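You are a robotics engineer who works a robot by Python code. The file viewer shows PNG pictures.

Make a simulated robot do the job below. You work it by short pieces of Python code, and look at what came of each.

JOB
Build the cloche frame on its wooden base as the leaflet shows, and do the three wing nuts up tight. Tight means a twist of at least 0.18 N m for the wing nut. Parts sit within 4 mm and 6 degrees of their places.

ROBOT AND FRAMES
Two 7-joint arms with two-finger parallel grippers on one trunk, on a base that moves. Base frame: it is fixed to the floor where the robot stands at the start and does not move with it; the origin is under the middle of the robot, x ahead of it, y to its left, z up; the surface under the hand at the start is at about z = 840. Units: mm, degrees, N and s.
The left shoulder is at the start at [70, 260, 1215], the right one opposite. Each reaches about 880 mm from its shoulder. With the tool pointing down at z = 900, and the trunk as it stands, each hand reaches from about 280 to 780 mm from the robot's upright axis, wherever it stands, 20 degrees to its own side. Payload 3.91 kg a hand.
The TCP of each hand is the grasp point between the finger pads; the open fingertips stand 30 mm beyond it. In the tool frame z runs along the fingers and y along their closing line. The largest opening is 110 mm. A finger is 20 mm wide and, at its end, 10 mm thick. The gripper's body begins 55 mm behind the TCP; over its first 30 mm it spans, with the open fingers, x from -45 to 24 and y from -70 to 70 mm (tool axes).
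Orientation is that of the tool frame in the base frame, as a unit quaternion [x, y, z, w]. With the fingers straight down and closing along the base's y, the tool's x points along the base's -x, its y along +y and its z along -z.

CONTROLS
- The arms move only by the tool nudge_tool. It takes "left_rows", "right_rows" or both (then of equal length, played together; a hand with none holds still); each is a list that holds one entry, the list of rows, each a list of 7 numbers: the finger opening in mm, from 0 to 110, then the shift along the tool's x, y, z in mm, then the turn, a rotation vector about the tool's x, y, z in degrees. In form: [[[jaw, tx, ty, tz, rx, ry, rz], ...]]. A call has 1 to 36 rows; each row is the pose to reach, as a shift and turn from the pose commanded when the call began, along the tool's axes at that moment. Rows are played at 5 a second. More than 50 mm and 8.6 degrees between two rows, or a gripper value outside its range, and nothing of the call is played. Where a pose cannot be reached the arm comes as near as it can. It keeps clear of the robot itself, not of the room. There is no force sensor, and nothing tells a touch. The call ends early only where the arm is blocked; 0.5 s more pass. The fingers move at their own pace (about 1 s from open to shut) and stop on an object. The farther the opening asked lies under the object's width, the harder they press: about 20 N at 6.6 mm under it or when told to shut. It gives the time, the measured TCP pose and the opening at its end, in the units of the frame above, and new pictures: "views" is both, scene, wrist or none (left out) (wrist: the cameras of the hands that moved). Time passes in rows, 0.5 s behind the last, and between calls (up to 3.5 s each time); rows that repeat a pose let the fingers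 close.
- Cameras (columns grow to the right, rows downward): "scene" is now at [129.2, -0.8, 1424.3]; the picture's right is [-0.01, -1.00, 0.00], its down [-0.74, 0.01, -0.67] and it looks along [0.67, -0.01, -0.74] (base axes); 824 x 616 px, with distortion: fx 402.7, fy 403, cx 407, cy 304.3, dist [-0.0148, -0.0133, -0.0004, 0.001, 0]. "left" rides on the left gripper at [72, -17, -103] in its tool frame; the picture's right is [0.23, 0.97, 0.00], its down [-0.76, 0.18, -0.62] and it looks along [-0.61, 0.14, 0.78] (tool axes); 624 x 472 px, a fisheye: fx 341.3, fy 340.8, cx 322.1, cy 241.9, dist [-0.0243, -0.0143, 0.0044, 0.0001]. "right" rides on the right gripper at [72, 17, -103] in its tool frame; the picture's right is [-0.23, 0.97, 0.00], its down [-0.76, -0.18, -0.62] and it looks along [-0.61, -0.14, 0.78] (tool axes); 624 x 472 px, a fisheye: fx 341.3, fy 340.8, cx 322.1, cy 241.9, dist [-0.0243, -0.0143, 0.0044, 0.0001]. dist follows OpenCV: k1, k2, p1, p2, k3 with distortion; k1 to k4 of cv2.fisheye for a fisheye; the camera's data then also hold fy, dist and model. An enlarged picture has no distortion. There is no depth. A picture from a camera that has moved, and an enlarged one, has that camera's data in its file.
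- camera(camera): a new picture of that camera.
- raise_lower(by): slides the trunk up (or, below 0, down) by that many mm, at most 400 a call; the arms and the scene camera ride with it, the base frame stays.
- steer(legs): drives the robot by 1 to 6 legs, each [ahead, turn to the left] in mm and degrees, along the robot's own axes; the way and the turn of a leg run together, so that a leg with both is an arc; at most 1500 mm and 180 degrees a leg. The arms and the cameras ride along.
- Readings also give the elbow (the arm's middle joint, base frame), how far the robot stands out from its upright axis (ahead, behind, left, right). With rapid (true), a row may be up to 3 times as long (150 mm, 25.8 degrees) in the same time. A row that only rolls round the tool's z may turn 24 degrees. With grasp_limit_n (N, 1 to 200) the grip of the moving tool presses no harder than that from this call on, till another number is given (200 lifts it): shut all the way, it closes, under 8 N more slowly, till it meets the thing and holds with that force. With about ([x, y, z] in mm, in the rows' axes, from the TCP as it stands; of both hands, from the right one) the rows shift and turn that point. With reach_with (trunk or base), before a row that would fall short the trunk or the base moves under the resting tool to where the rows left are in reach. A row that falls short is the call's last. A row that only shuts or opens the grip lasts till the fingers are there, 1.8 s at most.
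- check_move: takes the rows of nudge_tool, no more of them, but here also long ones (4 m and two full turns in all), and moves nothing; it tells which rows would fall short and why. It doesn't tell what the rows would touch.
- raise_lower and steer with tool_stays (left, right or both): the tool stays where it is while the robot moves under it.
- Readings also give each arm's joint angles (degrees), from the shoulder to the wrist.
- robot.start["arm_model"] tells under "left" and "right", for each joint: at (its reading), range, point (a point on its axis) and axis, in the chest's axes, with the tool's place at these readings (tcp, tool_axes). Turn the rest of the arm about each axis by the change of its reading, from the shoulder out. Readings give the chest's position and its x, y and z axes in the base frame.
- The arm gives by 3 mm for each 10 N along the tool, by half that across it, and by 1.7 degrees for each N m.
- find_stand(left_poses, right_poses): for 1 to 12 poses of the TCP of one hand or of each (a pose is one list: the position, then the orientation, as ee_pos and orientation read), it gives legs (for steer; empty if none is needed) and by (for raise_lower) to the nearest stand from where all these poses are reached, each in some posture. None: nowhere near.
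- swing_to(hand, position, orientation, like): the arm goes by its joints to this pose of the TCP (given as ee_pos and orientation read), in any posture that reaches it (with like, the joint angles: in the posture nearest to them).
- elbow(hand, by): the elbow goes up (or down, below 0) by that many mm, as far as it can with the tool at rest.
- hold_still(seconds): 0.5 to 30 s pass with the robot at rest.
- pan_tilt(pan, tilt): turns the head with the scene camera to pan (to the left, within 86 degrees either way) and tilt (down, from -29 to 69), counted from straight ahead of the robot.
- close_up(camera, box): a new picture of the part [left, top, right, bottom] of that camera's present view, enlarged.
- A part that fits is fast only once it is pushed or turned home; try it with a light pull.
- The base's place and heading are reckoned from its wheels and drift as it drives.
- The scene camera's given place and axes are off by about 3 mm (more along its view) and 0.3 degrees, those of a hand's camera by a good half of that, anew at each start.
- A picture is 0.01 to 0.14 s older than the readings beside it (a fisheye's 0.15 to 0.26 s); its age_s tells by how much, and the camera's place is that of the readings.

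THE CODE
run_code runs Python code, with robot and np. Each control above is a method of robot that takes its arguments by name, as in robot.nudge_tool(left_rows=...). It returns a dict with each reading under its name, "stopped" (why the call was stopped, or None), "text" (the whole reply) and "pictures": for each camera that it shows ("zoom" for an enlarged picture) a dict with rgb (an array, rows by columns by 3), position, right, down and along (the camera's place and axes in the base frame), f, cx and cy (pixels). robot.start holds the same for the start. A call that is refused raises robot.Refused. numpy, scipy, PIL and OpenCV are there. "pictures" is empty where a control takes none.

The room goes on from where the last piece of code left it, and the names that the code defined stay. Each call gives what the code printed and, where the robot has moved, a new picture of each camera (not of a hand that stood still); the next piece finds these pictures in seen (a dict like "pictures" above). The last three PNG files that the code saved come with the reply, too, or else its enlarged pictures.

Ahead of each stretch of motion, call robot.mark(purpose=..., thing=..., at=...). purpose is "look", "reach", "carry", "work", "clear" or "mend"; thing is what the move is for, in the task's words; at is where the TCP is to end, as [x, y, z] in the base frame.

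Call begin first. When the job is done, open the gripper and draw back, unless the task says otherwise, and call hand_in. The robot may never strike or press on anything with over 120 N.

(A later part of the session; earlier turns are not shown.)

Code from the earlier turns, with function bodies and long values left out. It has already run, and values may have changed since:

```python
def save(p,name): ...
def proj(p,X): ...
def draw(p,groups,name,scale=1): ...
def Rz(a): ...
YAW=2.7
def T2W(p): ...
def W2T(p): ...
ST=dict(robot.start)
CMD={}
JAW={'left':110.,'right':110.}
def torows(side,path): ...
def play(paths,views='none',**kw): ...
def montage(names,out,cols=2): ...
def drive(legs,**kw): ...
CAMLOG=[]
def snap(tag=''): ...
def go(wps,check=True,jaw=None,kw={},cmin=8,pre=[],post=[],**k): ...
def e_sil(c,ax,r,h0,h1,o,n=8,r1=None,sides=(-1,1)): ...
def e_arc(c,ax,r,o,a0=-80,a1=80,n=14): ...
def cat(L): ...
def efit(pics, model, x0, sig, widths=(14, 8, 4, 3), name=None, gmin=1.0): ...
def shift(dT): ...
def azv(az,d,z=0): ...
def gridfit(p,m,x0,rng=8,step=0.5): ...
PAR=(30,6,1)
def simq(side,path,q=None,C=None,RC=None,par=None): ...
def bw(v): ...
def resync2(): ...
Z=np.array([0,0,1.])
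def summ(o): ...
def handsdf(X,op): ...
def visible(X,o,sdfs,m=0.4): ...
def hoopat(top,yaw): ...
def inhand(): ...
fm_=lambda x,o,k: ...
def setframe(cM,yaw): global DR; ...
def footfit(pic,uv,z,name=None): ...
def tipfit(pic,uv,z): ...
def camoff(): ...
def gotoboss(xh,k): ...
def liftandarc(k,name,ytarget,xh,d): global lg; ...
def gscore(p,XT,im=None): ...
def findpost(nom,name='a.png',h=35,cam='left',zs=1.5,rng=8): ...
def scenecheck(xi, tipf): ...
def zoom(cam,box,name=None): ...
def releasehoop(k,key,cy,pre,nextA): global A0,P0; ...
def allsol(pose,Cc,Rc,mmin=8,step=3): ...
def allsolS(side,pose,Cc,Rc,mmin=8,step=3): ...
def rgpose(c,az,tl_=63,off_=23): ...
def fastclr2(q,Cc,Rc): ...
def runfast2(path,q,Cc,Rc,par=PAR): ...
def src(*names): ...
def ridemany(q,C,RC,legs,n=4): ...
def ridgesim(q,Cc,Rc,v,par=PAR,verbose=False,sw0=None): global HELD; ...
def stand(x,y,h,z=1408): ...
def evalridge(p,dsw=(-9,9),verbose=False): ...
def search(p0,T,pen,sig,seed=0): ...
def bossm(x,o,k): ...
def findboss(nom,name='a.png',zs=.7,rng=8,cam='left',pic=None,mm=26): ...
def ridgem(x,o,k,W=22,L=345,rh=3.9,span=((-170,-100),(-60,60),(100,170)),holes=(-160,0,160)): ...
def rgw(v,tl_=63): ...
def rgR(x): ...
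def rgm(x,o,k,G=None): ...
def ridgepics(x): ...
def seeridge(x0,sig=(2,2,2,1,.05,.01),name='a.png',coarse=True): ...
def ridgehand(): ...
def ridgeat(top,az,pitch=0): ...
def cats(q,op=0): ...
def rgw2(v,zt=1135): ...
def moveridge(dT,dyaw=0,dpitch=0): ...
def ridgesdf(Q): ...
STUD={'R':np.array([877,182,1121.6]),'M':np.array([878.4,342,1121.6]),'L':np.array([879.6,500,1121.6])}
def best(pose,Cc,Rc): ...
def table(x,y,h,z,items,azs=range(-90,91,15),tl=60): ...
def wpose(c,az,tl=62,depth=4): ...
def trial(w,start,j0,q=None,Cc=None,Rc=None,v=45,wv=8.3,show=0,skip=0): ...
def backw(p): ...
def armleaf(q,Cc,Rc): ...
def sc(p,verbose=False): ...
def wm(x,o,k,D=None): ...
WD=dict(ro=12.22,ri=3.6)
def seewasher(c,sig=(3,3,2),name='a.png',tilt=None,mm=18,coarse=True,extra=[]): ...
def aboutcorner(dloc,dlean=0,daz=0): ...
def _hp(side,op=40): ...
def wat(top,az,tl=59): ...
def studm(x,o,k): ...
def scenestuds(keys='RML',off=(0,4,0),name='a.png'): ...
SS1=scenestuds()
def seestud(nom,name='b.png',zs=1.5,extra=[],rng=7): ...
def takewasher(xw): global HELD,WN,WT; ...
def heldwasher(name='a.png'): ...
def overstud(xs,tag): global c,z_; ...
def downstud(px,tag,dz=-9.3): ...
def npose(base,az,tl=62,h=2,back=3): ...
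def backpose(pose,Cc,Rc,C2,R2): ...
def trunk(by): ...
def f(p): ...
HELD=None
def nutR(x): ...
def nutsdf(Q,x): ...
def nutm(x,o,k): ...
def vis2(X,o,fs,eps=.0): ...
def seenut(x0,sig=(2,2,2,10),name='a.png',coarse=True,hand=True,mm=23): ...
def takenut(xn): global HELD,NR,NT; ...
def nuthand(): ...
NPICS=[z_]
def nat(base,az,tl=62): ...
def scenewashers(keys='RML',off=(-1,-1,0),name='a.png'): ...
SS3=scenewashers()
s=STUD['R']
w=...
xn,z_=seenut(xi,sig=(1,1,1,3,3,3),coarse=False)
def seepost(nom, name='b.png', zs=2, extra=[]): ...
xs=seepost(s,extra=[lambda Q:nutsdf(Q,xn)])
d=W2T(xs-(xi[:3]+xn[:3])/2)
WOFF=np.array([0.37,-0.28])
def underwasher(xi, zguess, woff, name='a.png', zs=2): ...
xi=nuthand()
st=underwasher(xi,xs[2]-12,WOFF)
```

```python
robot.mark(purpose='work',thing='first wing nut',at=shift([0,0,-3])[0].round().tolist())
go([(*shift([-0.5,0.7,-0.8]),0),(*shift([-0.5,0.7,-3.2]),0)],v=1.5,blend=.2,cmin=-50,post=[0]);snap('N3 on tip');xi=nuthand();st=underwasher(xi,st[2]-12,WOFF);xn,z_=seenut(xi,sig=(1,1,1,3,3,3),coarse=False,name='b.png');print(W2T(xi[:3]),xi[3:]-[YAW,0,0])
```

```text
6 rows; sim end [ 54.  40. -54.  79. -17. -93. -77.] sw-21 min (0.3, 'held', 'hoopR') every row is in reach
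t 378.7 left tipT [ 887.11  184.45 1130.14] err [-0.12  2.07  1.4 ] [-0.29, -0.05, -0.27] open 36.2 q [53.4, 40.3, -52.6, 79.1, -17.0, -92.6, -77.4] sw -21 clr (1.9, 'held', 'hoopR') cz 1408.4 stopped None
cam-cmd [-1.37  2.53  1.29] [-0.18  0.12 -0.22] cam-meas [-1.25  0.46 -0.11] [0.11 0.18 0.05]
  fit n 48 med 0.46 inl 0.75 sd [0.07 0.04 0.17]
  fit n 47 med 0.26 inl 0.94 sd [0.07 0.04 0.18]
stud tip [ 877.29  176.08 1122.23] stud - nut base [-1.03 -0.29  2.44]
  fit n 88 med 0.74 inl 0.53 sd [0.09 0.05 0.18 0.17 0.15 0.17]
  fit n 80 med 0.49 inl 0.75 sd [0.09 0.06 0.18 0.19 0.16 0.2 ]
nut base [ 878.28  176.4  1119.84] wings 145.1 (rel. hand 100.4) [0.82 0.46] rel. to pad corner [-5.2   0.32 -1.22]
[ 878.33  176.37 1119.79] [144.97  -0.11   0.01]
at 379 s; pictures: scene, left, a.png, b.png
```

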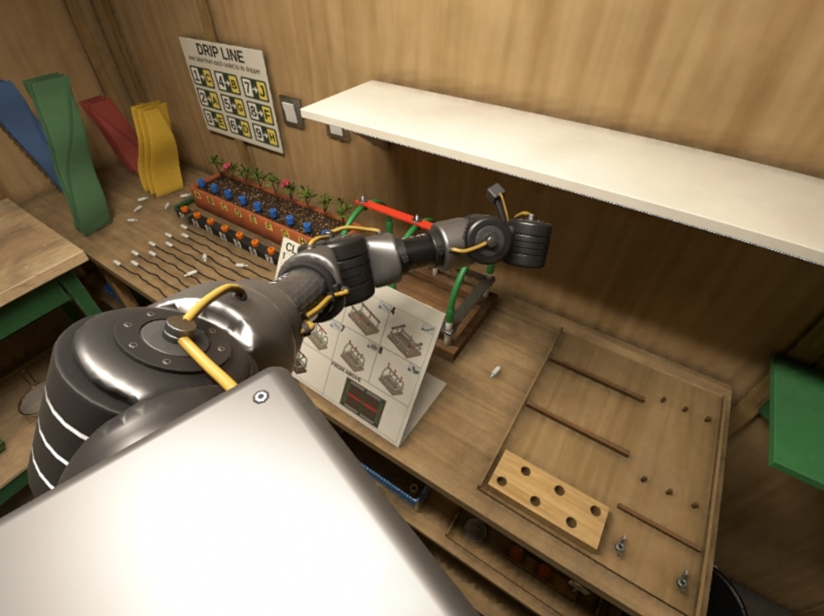

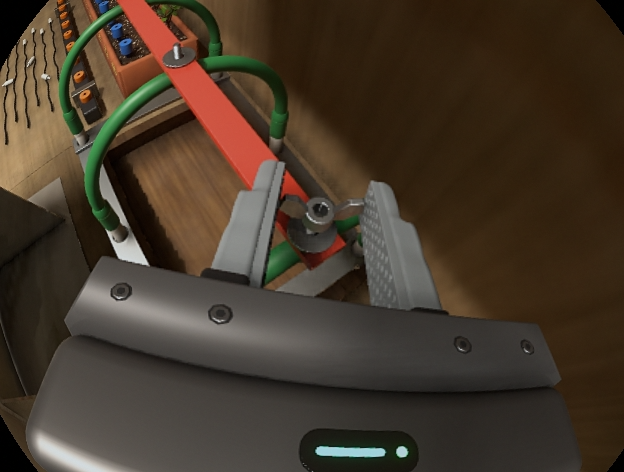

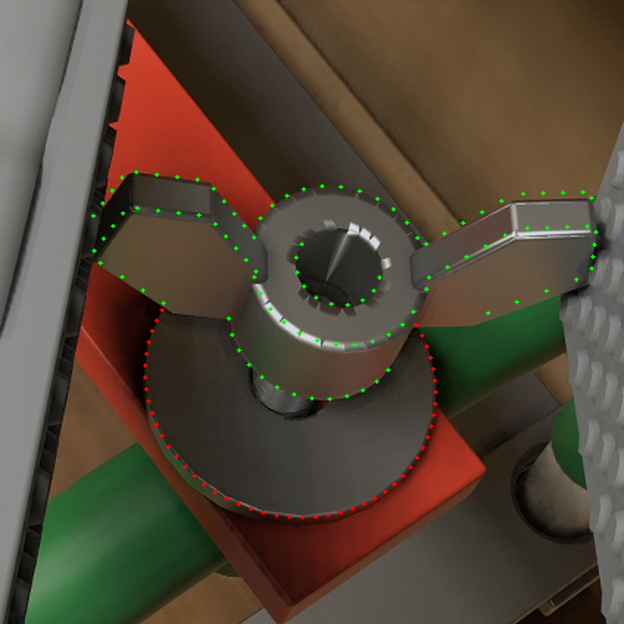

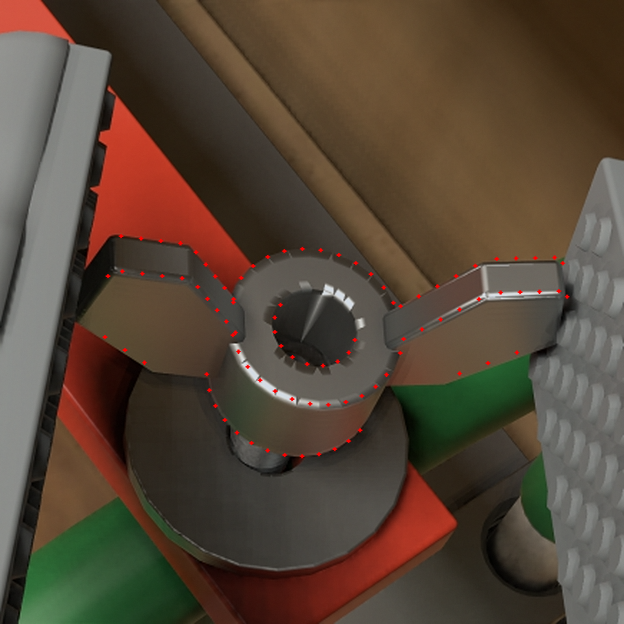

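```python
go([(*shift([-0.3,-0.1,-2.5]),0)],v=1.5,cmin=-50,post=[0]);snap('N3 on tip b');xi=nuthand();st=underwasher(xi,st[2]-12,WOFF);xn,z_=seenut(xi,sig=(1,1,1,3,3,3),coarse=False,name='b.png');print(W2T(xi[:3]),xi[3:]-[YAW,0,0])
```

```text
5 rows; sim end [ 54.  40. -54.  78. -17. -93. -77.] sw-21 min (0.9, 'held', 'hoopR') every row is in reach
t 379.7 left tipT [ 887.19  184.05 1129.14] err [0.26 1.77 2.9 ] [-0.29, -0.05, -0.27] open 36.2 q [53.4, 40.3, -52.8, 78.9, -17.0, -92.4, -77.3] sw -21 clr (2.0, 'held', 'hoopR') cz 1408.4 stopped None
cam-cmd [-0.51  2.6   2.56] [-0.18  0.04 -0.21] cam-meas [-0.77  0.83 -0.34] [0.1  0.09 0.05]
  fit n 45 med 0.44 inl 0.82 sd [0.08 0.04 0.2 ]
  fit n 43 med 0.39 inl 0.98 sd [0.09 0.05 0.22]
stud tip [ 877.85  176.14 1123.65] stud - nut base [-1.07 -0.2   5.07]
  fit n 85 med 0.83 inl 0.48 sd [0.09 0.06 0.19 0.17 0.15 0.17]
  fit n 81 med 0.51 inl 0.68 sd [0.09 0.06 0.18 0.18 0.16 0.19]
nut base [ 878.9   176.39 1118.58] wings 145.1 (rel. hand 100.3) [0.79 0.35] rel. to pad corner [-5.17  0.32 -1.26]
[ 878.92  176.34 1118.58] [144.97  -0.12  -0.08]
at 380 s; pictures: scene, a.png, b.png
```

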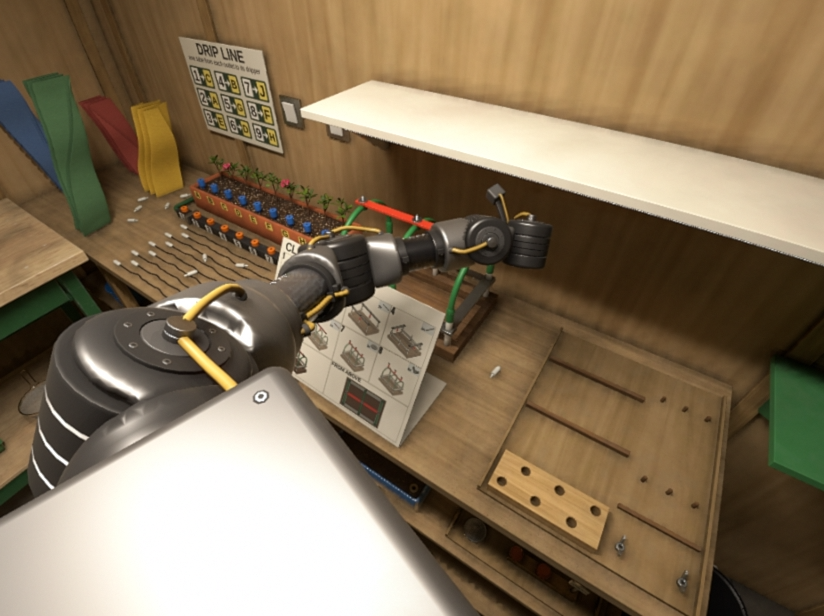

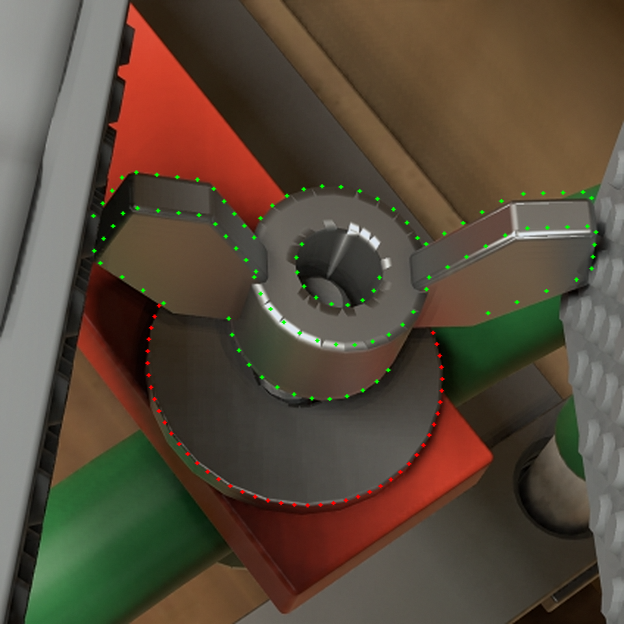

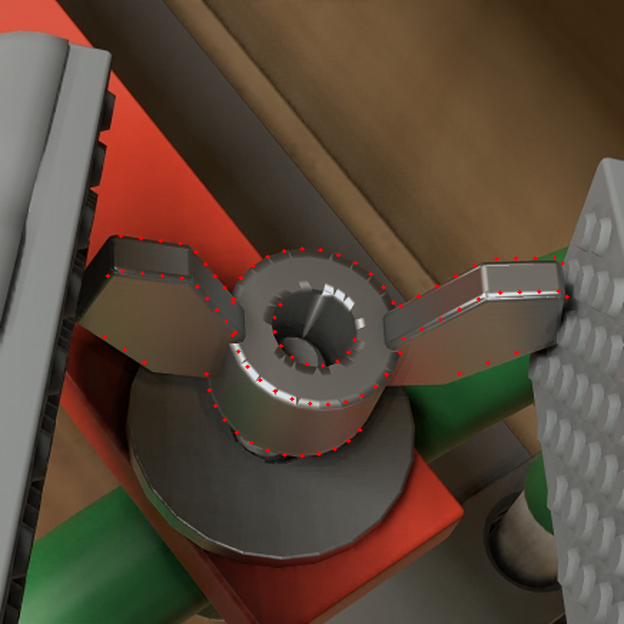

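```python
go([(*shift([0,0,-2.5]),0)],v=1.5,cmin=-50,post=[0]);snap('N3 on tip c');xi=nuthand();st=underwasher(xi,st[2]-12,WOFF);xn,z_=seenut(xi,sig=(1,1,1,3,3,3),coarse=False,name='b.png');print(W2T(xi[:3]),xi[3:]-[YAW,0,0])
```

```text
5 rows; sim end [ 54.  40. -54.  78. -17. -92. -76.] sw-20 min (0.8, 'held', 'hoopR') every row is in reach
t 380.9 left tipT [ 886.41  182.38 1126.24] err [-0.52  0.1   2.5 ] [-0.29, -0.05, -0.27] open 36.2 q [53.3, 40.3, -53.4, 78.8, -16.7, -92.2, -76.8] sw -21 clr (1.9, 'held', 'hoopR') cz 1408.4 stopped None
cam-cmd [-2.49 -0.07  0.49] [-0.28  0.06 -0.18] cam-meas [-1.97 -0.17 -2.01] [0.01 0.11 0.09]
  fit n 44 med 0.41 inl 0.80 sd [0.07 0.04 0.18]
  fit n 41 med 0.38 inl 0.95 sd [0.09 0.05 0.22]
stud tip [ 876.16  173.53 1121.64] stud - nut base [-0.77 -0.11  7.65]
  fit n 84 med 0.81 inl 0.49 sd [0.08 0.06 0.18 0.16 0.15 0.17]
  fit n 80 med 0.51 inl 0.72 sd [0.1  0.06 0.19 0.19 0.16 0.22]
nut base [ 876.89  173.7  1114.  ] wings 145.4 (rel. hand 100.7) [0.88 0.64] rel. to pad corner [-5.16  0.34 -1.25]
[ 876.93  173.63 1113.99] [145.01  -0.22  -0.06]
at 381 s; pictures: scene, left, a.png, b.png
```

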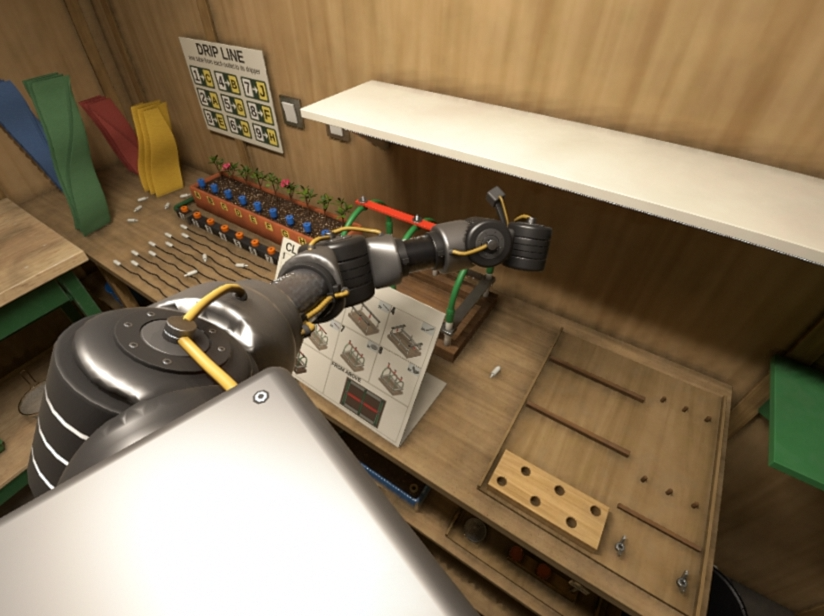

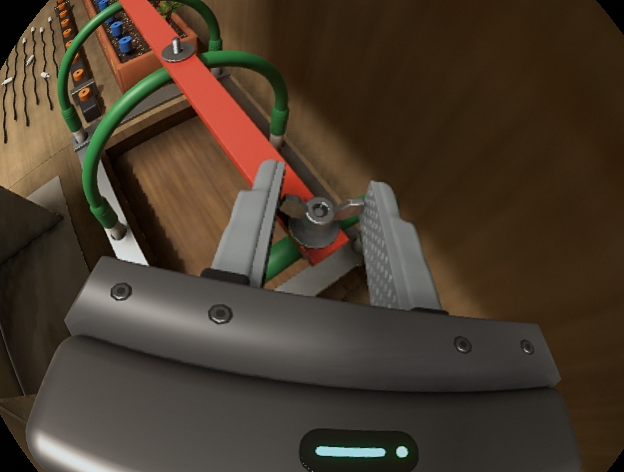

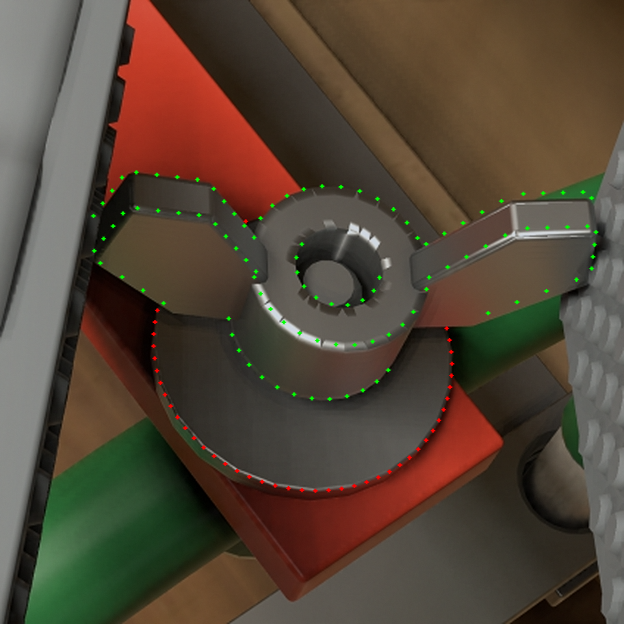

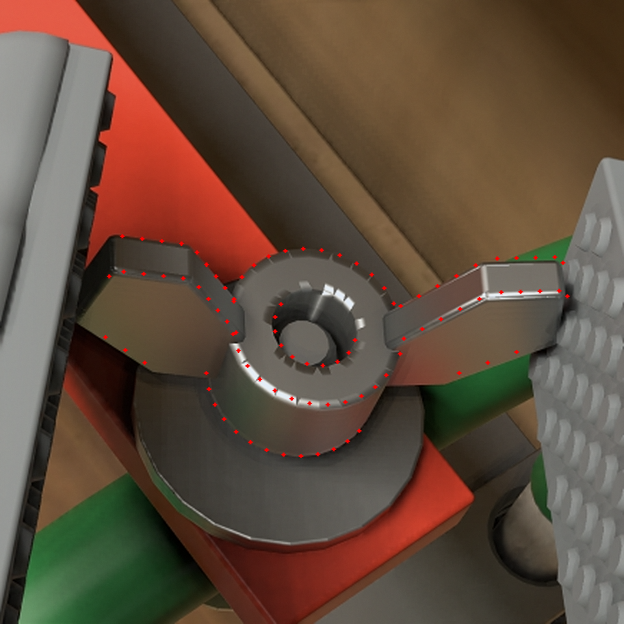

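```python
go([(*shift([0,0,-2.5]),0)],v=1.5,cmin=-50,post=[0]);snap('N3 on tip d');xi=nuthand();st=underwasher(xi,st[2]-12,WOFF);xn,z_=seenut(xi,sig=(1,1,1,3,3,3),coarse=False,name='b.png');print(W2T(xi[:3]),xi[3:]-[YAW,0,0])
```

```text
5 rows; sim end [ 54.  40. -55.  78. -16. -92. -76.] sw-20 min (0.7, 'held', 'hoopR') every row is in reach
t 381.9 left tipT [ 885.88  182.98 1126.17] err [-0.99  0.62  4.9 ] [-0.23, -0.09, -0.08] open 36.2 q [53.2, 40.4, -53.5, 78.9, -16.7, -92.1, -76.6] sw -21 clr (2.1, 'held', 'hoopR') cz 1408.4 stopped None
cam-cmd [-2.34  1.78  3.57] [-0.33 -0.07 -0.23] cam-meas [-1.34  1.15 -1.33] [-0.11  0.03 -0.14]
  fit n 40 med 0.44 inl 0.88 sd [0.1  0.05 0.24]
  fit n 42 med 0.34 inl 0.98 sd [0.08 0.05 0.2 ]
stud tip [ 876.81  175.59 1123.68] stud - nut base [-0.33  0.14  9.09]
  fit n 83 med 0.82 inl 0.49 sd [0.09 0.06 0.19 0.18 0.15 0.2 ]
  fit n 86 med 0.49 inl 0.65 sd [0.09 0.06 0.18 0.17 0.15 0.18]
nut base [ 877.29  175.61 1114.35] wings 145.4 (rel. hand 100.8) [1.08 0.32] rel. to pad corner [-4.97  0.27 -1.5 ]
[ 877.14  175.45 1114.59] [144.96  -0.27  -0.18]
at 382 s; pictures: scene, a.png, b.png
```

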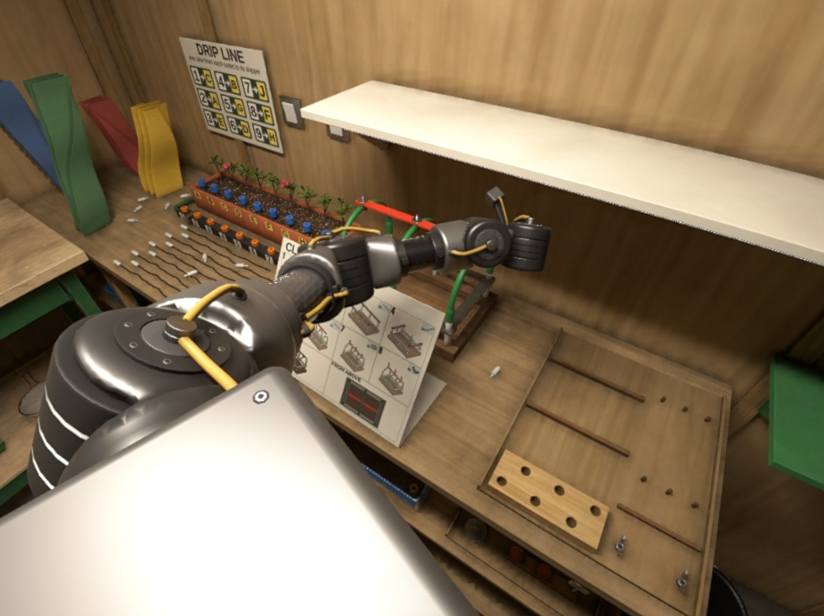

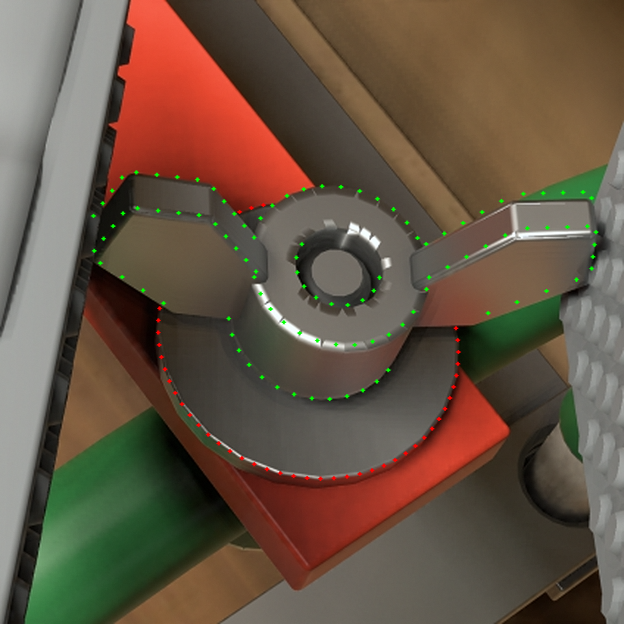

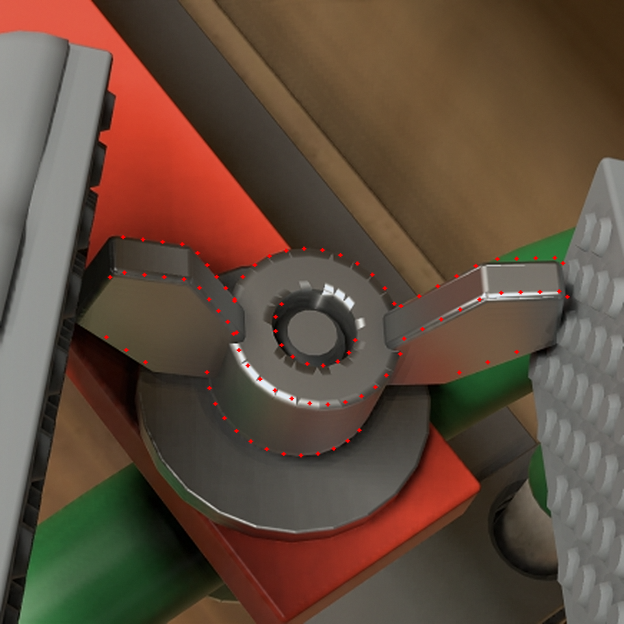

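```python
SREF=robot.camera(camera='scene')['pictures']['scene'];
def framepic():
    S_=robot.camera(camera='scene')['pictures']['scene'];out=[]
    for c,h in((STUD['L']-[0,0,12],16),(np.array([772,178,945.]),14),(np.array([985,160,876.]),14)):
        u=proj(SREF,T2W(c));out.append(zoom('scene',[round(u[0])-h,round(u[1])-h,round(u[0])+h,round(u[1])+h]))
    u=proj(SREF,T2W([780,58,850]));out.append(zoom('scene',[round(u[0])-14,round(u[1])-14,round(u[0])+14,round(u[1])+14]));return out
import cv2
def framemove(F0,name=None):
    F=framepic();res=[]
    for a,b,c in zip(F0,F,(STUD['L'],[772,178,945],[985,160,876],[780,58,850])):
        g=lambda p:cv2.GaussianBlur(cv2.cvtColor(p['rgb'],cv2.COLOR_RGB2GRAY).astype(np.float32),(0,0),2)
        try:_,M=cv2.findTransformECC(g(a),g(b),np.eye(2,3,dtype=np.float32),cv2.MOTION_TRANSLATION,(3,60,1e-5));res.append(M[:,2]*np.linalg.norm(T2W(np.array(c,float))-a['position'])/a['f'])
        except Exception:res.append(np.array([np.nan]*2))
    print('shift in scene picture, mm (right,down): L washer',res[0].round(2),'near right post',res[1].round(2),'base corner',res[2].round(2),'fixed ref',res[3].round(2))
    if name:
        for i,p in enumerate(F):save(p,'f%d.png'%i)
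        montage(['f%d.png'%i for i in range(4)],name)
F0=framepic()
def swing(daz,dz=0,dxy=(0,0),n=None,piv=None):
    P,A=CMD['left'];pv=NT if piv is None else piv;c=P+A@pv;n=n or int(np.ceil(abs(daz)/7.5));rows=[]
    for t in np.linspace(0,1,n+1)[1:]:
        An=Rz(daz*t)@A;rows.append((JAW['left'],c+T2W([dxy[0]*t,dxy[1]*t,dz*t])-An@pv,An))
    return rows
rows=swing(-30,-0.1,n=5);o=simq('left',rows);print(summ(o),robot.check_move(left_rows=[torows('left',rows)])['text'])
play({'left':rows});snap('N3 swung 30');xi=nuthand();st=underwasher(xi,st[2]-12,WOFF);xn,z_=seenut(xi,sig=(1,1,1,3,3,3),coarse=False,name='b.png');print(W2T(xi[:3]),xi[3:]-[YAW,0,0]);framemove(F0,'c.png')
```

```text
0held/hoopR e0 j6:27 dq6 sw-8 every row is in reach
t 383.4 left tipT [ 887.93  179.7  1124.88] err [-2.24  2.14  3.6 ] [-0.16, -0.19, 0.04] open 36.2 q [46.6, 54.4, -52.9, 92.1, -16.1, -64.2, -86.7] sw -12 clr (1.3, 'held', 'hoopR') cz 1407.8 stopped None
cam-cmd [-3.04  2.11  2.69] [ 0.03 -0.19 -0.2 ] cam-meas [-0.8  -0.03 -0.91] [ 0.19  0.   -0.24]
  fit n 43 med 0.36 inl 0.91 sd [0.08 0.02 0.18]
  fit n 43 med 0.37 inl 0.98 sd [0.09 0.02 0.19]
stud tip [ 876.01  175.72 1122.74] stud - nut base [-0.46 -0.2   9.04]
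  fit n 92 med 0.73 inl 0.51 sd [0.08 0.03 0.15 0.16 0.17 0.12]
  fit n 82 med 0.48 inl 0.71 sd [0.09 0.03 0.16 0.17 0.18 0.13]
nut base [ 876.7  175.9 1113.4] wings 114.4 (rel. hand 99.7) [ 0.   -0.59] rel. to pad corner [-4.96  0.18 -1.6 ]
[ 876.47  175.92 1113.7 ] [114.99   0.02  -0.32]
shift in scene picture, mm (right,down): L washer [0.42 0.52] near right post [0.21 0.54] base corner [-0.01  0.62] fixed ref [0.06 0.45]
at 384 s; pictures: scene, left, f2.png, f3.png, c.png
```

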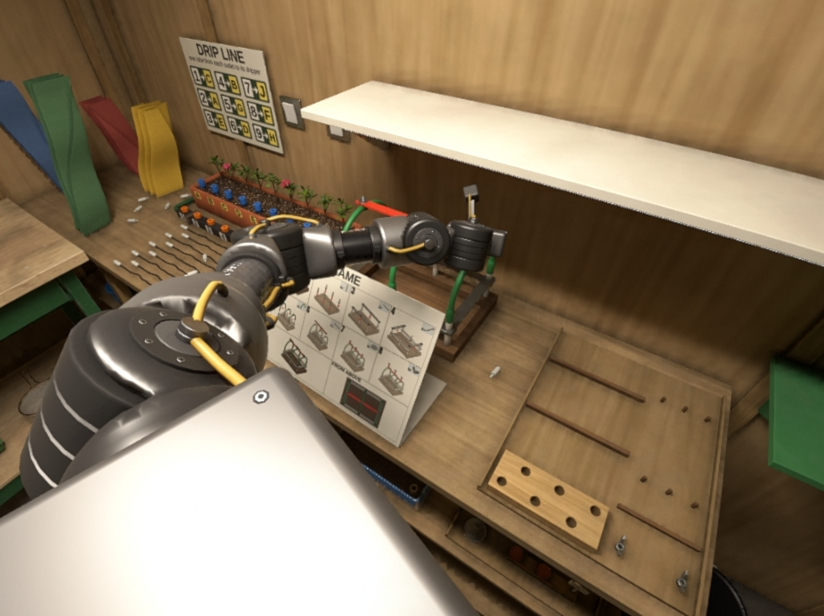

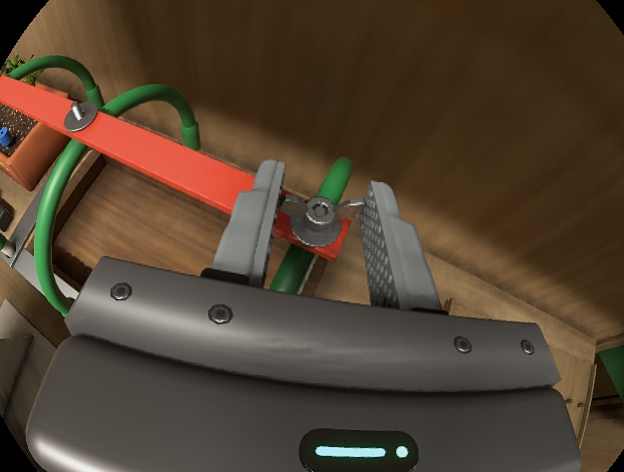

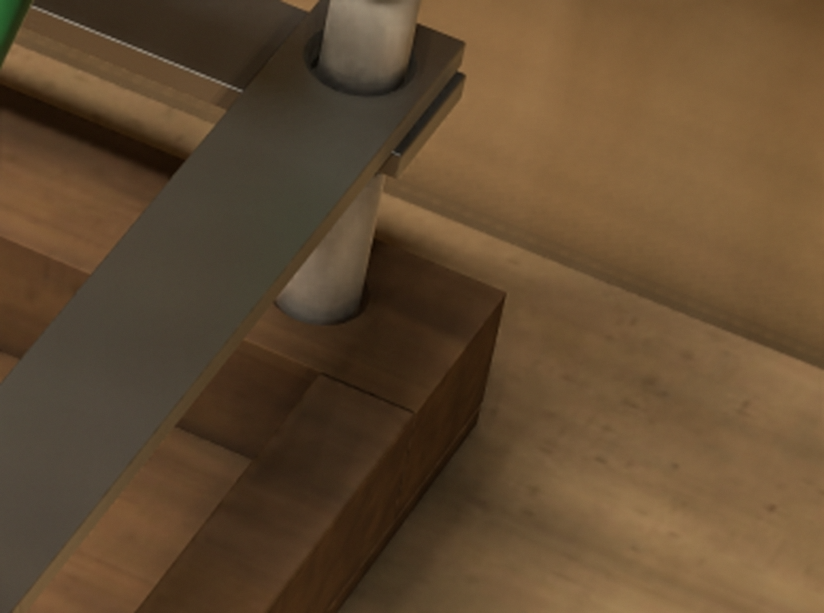

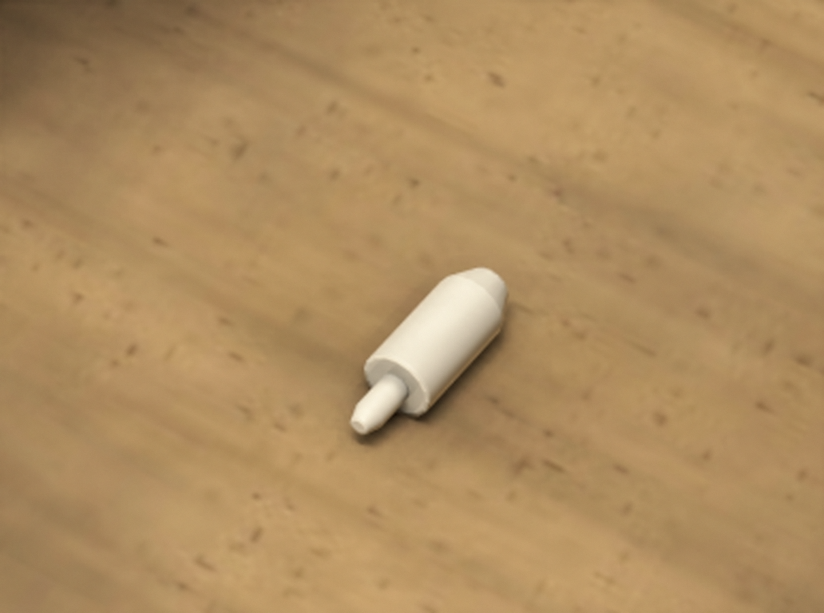

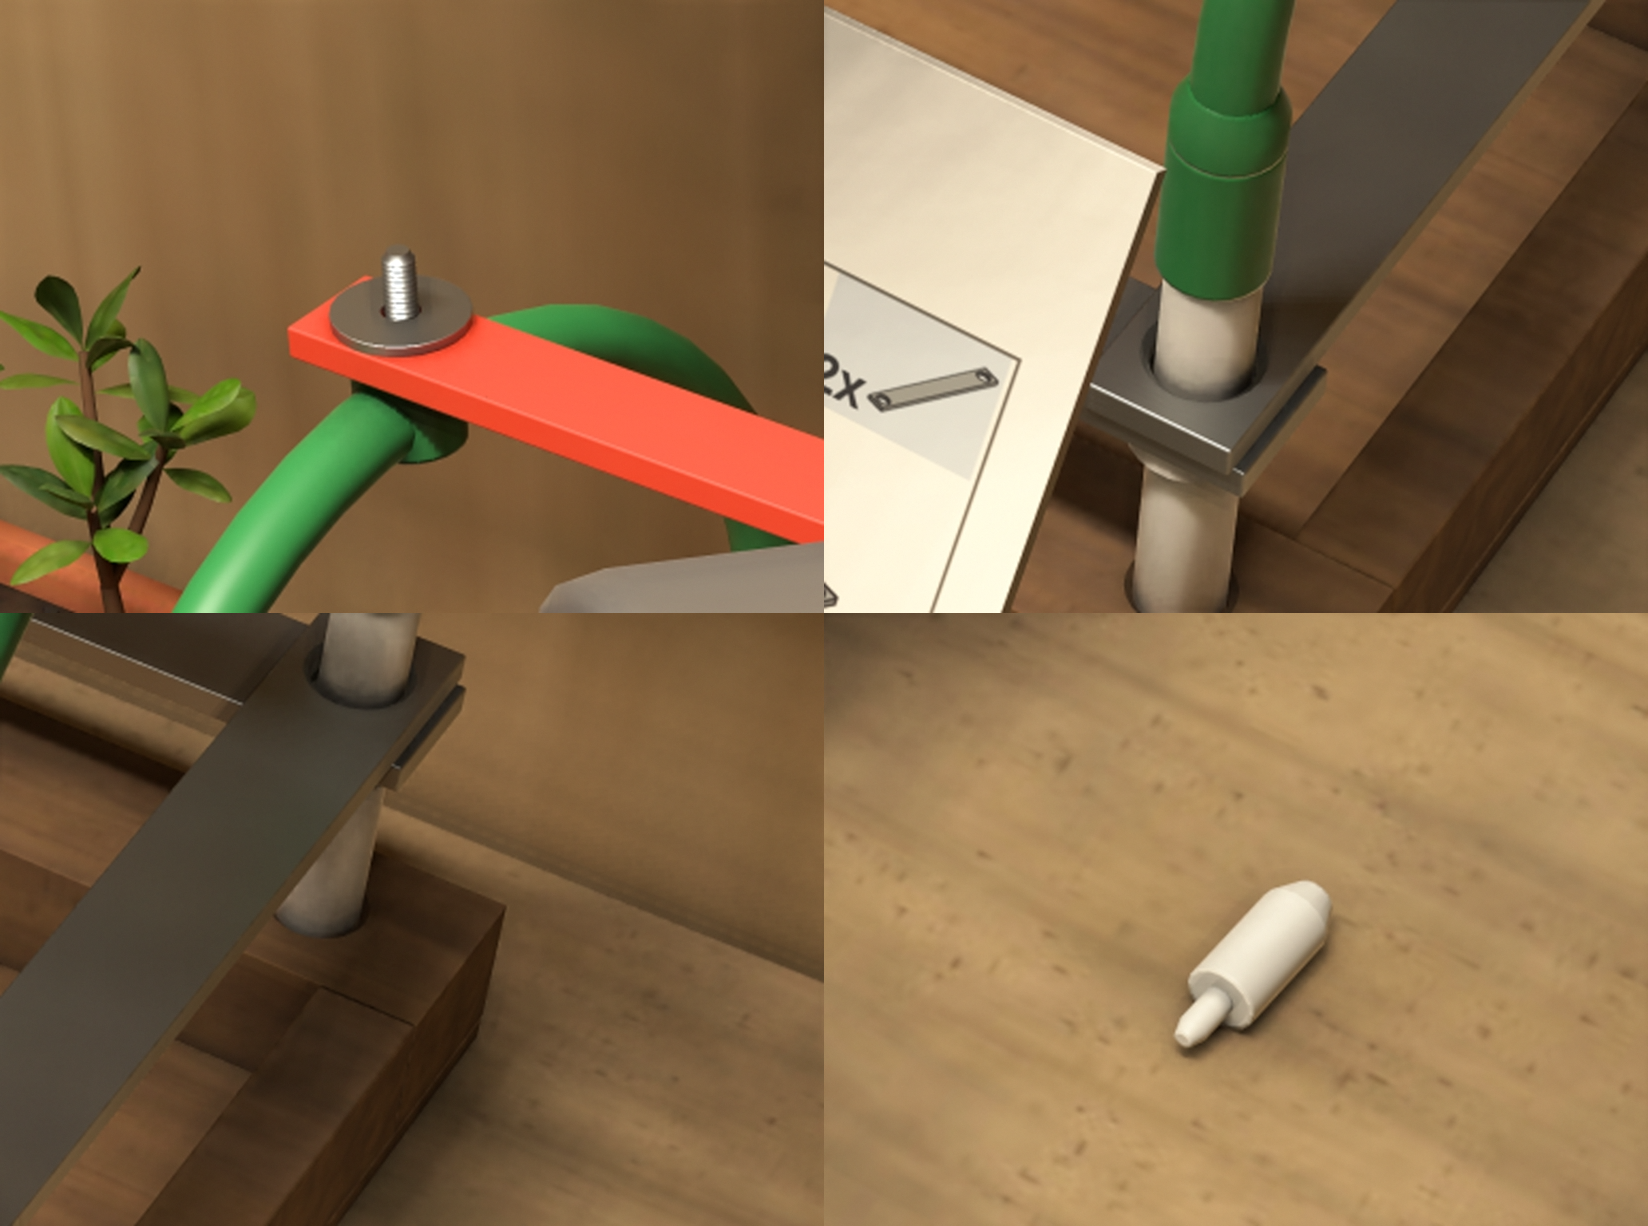

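```python
p=snap('pre swing2');save(p,'c.png')
xi=nuthand();print(W2T(xi[:3]),xi[3:])
xn,z_=seenut(xi,sig=(1,1,1,4),coarse=False)
save(z_,'b.png')
print(WOFF, st, NT)
```

```text
cam-cmd [-3.04  2.11  2.69] [ 0.03 -0.19 -0.2 ] cam-meas [-0.8  -0.03 -0.91] [ 0.19  0.   -0.24]
[ 876.47  175.92 1113.7 ] [117.69   0.02  -0.32]
Traceback (most recent call last):
  File "code304", line 3, in <module>
    xn,z_=seenut(xi,sig=(1,1,1,4),coarse=False)
          ~~~~~~^^^^^^^^^^^^^^^^^^^^^^^^^^^^^^^
  File "code289", line 28, in seenut
    ms=vis2(nutm(x,o,0)[0],o,fs());x=efit([z_],lambda x,o,k:tuple(v[ms] for v in nutm(x,o,k)),x,sig,widths=wd,name=name)
                                     ~~~~^^^^^^^^^^^^^^^^^^^^^^^^^^^^^^^^^^^^^^^^^^^^^^^^^^^^^^^^^^^^^^^^^^^^^^^^^^^^^^^
  File "code29", line 40, in efit
    sol=least_squares(f,x,x_scale=np.minimum(sig,1),diff_step=None);x=sol.x
ValueError: Inconsistent shapes between `x_scale` and `x0`.
at 384 s; pictures: c.png
```

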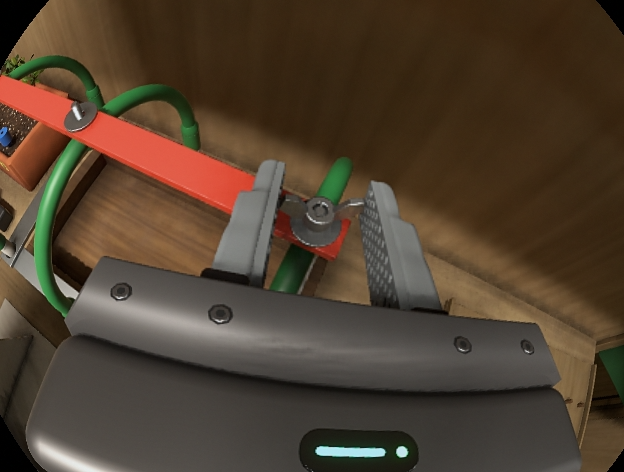

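```python
xn,z_=seenut(xi,sig=(1,1,1,4,2,2),coarse=False)
save(z_,'b.png')
print(WOFF, st, NT)
st=underwasher(xn,1109.6+1,WOFF,name='c.png')
print(ST['left_opening'],ST['left_joints'] if 'left_joints' in ST else ST.keys())
```

```text
fit n 92 med 0.82 inl 0.49 sd [0.09 0.03 0.16 0.17 0.18 0.13]
  fit n 82 med 0.46 inl 0.63 sd [0.09 0.03 0.16 0.18 0.19 0.13]
nut base [ 876.65  175.87 1113.52] wings 114.1 (rel. hand 99.3) [-0.26 -0.92] rel. to pad corner [-5.02  0.17 -1.47]
[ 0.37 -0.28] [ 866.76  216.79 1122.74] [-14.36   0.83  24.83]
  fit n 42 med 0.36 inl 0.88 sd [0.08 0.02 0.18]
  fit n 43 med 0.33 inl 0.95 sd [0.09 0.02 0.19]
stud tip [ 876.03  175.72 1122.68] stud - nut base [-0.61 -0.15  9.16]
36.2 dict_keys(['stopped', 'text', 't', 'left_ee_pos', 'left_orientation', 'left_opening', 'left_joint angles', 'left_elbow', 'right_ee_pos', 'right_orientation', 'right_opening', 'right_joint angles', 'right_elbow', 'trunk travel left (down, up)', 'robot x, y, heading', 'stands out', 'chest position', 'chest axes', 'head pan, tilt', 'pictures', 'arm_model', "left joints allow a turn about the tool's z of", "right joints allow a turn about the tool's z of"])
at 384 s; pictures: a.png, b.png, c.png
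```

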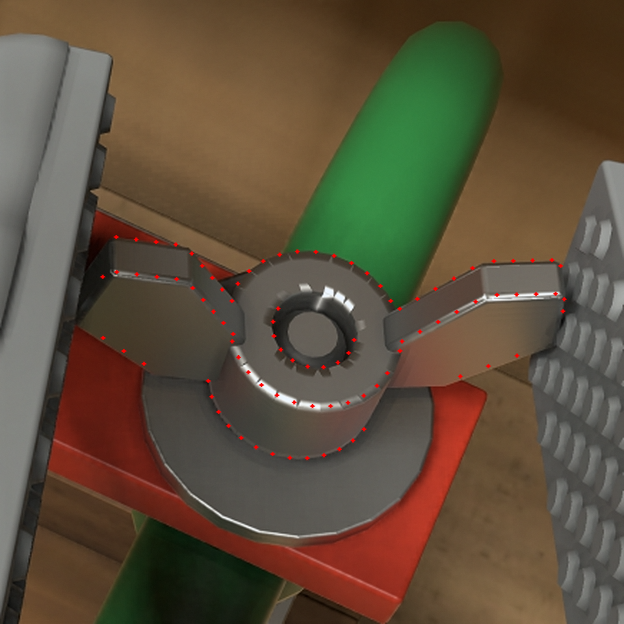

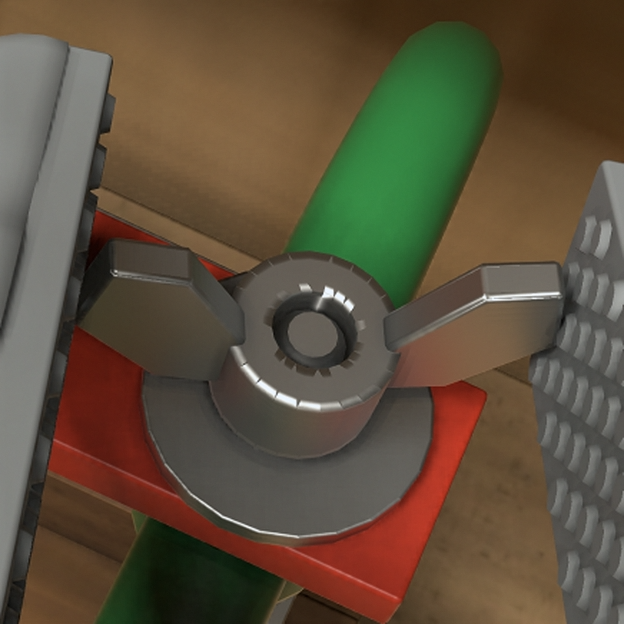

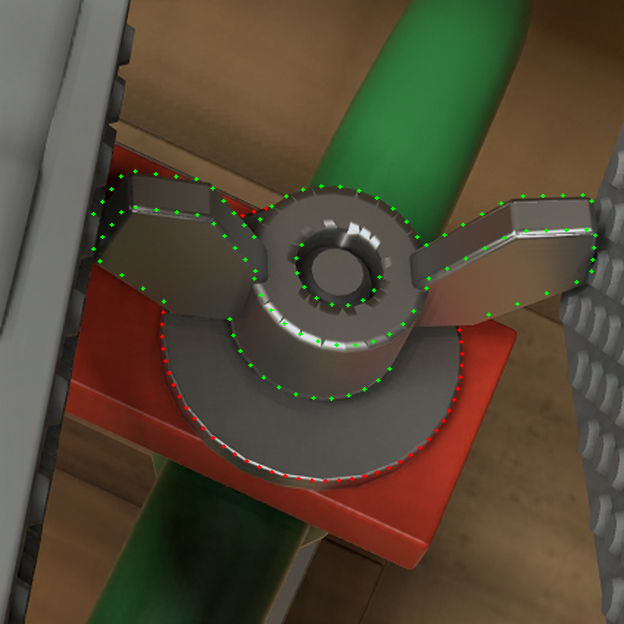

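```python
ZREF=z_;XREF=xn.copy()
rows=swing(-62,dz=-0.3)
for par in(PAR,'th'):
    o=simq('left',rows,None,None,None,par);print(summ(o),o[-1][0].round())
print(robot.check_move(left_rows=[torows('left',rows)])['text'])
P,A=CMD['left'];print(W2T(P+A@NT))
F0=framepic()
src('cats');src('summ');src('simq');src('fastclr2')
```

```text
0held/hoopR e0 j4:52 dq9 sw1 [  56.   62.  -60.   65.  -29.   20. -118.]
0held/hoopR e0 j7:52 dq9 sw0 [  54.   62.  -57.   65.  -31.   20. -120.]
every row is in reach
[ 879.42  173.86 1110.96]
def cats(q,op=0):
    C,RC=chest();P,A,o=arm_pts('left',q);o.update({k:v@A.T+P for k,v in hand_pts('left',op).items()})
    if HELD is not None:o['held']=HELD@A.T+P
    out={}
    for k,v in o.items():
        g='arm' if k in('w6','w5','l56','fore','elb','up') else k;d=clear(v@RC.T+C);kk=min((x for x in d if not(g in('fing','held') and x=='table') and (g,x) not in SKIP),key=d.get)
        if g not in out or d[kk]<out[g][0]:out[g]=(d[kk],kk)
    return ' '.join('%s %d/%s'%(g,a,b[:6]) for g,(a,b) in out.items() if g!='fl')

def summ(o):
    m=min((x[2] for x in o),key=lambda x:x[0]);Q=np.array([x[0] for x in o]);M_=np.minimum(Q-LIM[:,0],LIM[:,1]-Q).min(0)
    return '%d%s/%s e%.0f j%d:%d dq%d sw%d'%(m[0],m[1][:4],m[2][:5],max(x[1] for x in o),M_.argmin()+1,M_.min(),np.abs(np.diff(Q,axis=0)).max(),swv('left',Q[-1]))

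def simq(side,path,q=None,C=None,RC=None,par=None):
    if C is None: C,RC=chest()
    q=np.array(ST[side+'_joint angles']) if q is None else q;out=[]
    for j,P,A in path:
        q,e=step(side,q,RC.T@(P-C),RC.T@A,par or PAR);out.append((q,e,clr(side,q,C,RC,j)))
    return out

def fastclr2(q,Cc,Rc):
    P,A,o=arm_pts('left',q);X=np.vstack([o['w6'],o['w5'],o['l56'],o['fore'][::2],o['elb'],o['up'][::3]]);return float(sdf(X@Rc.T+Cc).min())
at 384 s; pictures: scene, 1092_zoom.png, 1093_zoom.png, 1094_zoom.png
```

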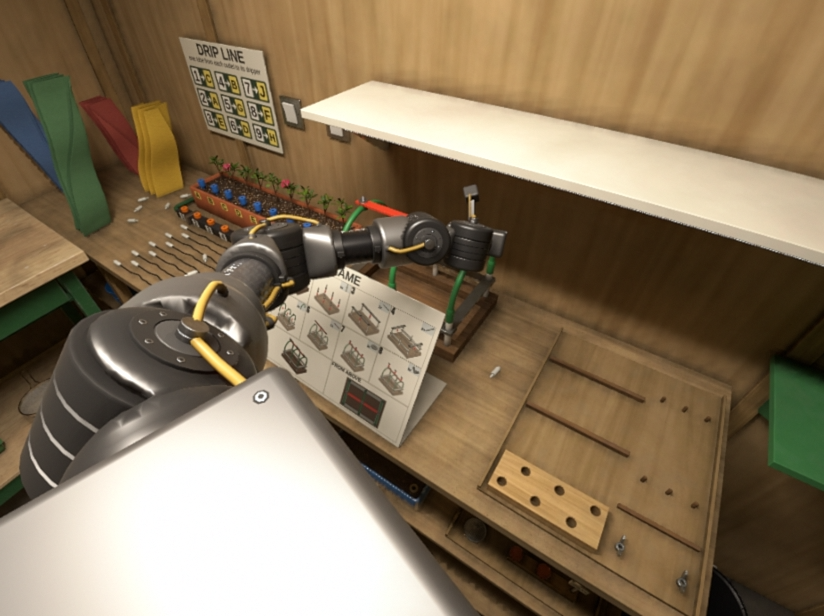

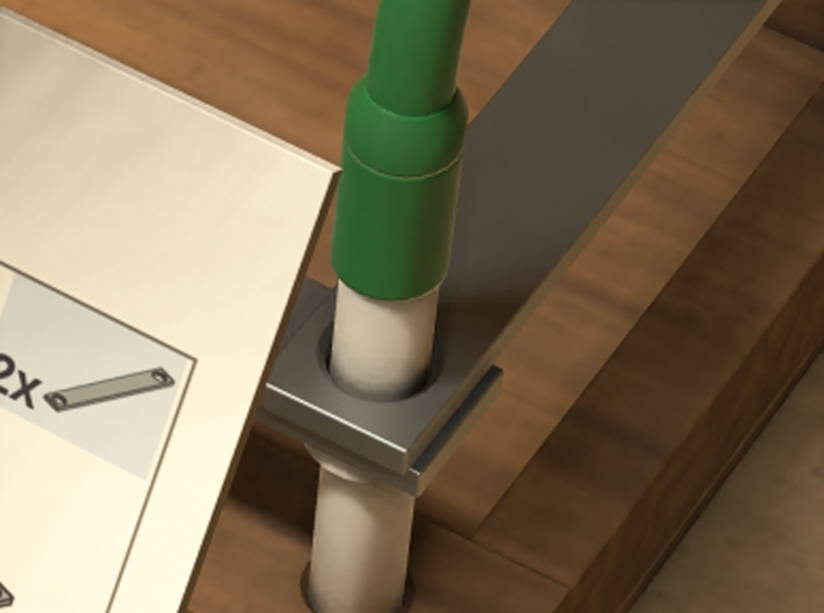

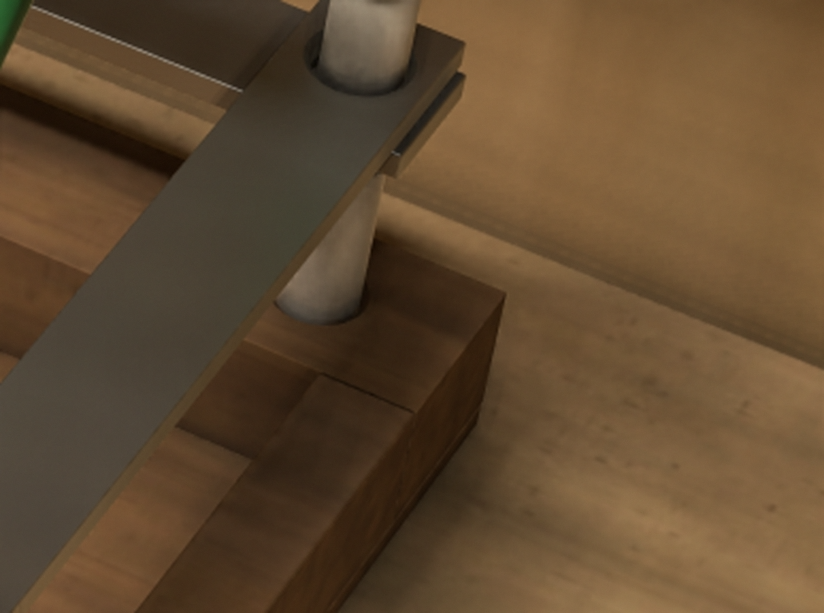

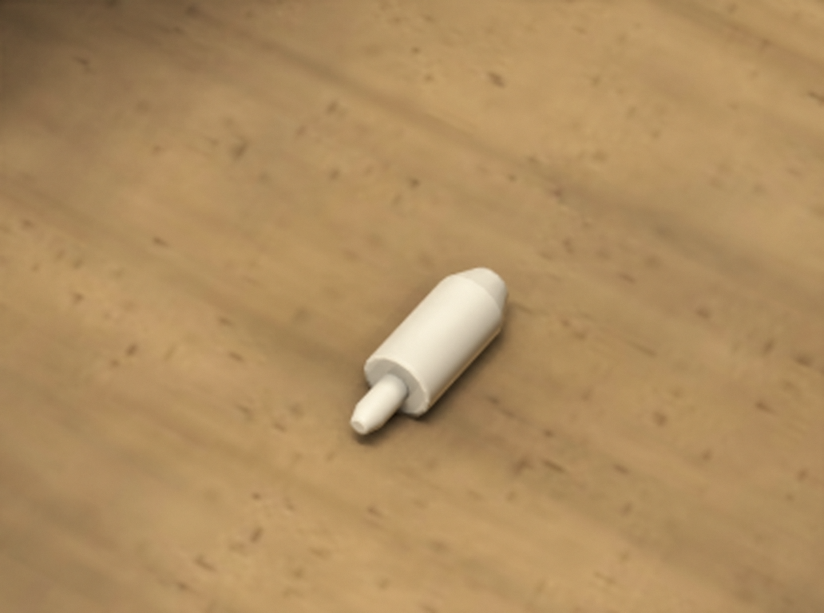

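```python
H_=HELD;HELD=None
ok=True
for par in(PAR,'th'):
    o=simq('left',rows,None,None,None,par);print(summ(o),o[-1][0].round());ok&=min(x[2][0] for x in o)>=0
print(cats(o[-1][0],36))
if ok:
    robot.mark(purpose='work',thing='first wing nut',at=list(map(float,rows[-1][1])))
    r=play({'left':rows})
    p=snap('swing2');save(p,'c.png')
    xi=nuthand();print(W2T(xi[:3]),xi[3:])
    xn,z_=seenut(xi,sig=(1,1,1,4,2,2),coarse=True)
    st=underwasher(xn,1109.6+1,WOFF,name='b.png')
    framemove(F0)
```

```text
4fing/ridge e0 j4:52 dq9 sw1 [  56.   62.  -60.   65.  -29.   20. -118.]
4fing/ridge e0 j7:52 dq9 sw0 [  54.   62.  -57.   65.  -31.   20. -120.]
arm 50/shelf fing 6/ridge body 34/ridge cam 17/lamp
t 385.8 left tipT [ 885.56  167.28 1125.15] err [-2.22  1.12  4.2 ] [-0.03, -0.09, 0.05] open 36.2 q [55.3, 62.8, -59.7, 65.9, -29.3, 20.3, -118.1] sw 2 clr (9.0, 'fing', 'ridge') cz 1408.4 stopped None
cam-cmd [-2.51  2.29  3.87] [ 0.04 -0.04  0.13] cam-meas [-0.3   1.17 -0.33] [0.07 0.04 0.08]
[ 876.95  176.19 1114.53] [56.02 -0.07 -0.1 ]
  fit n 94 med 0.77 inl 0.51 sd [0.06 0.09 0.18 0.12 0.14 0.15]
  fit n 83 med 0.56 inl 0.67 sd [0.06 0.09 0.18 0.12 0.14 0.15]
nut base [ 876.27  175.21 1114.96] wings 53.2 (rel. hand 100.1) [-1.05 -0.7 ] rel. to pad corner [-4.93 -0.89 -0.86]
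  fit n 43 med 0.52 inl 0.79 sd [0.05 0.09 0.23]
  fit n 44 med 0.49 inl 0.91 sd [0.05 0.1  0.26]
stud tip [ 876.15  176.41 1123.47] stud - nut base [-0.11  1.2   8.51]
shift in scene picture, mm (right,down): L washer [1.07 0.49] near right post [ 0.28 -0.27] base corner [-0.05 -0.19] fixed ref [ 0.25 -0.15]
at 386 s; pictures: scene, left, c.png, a.png, b.png
```

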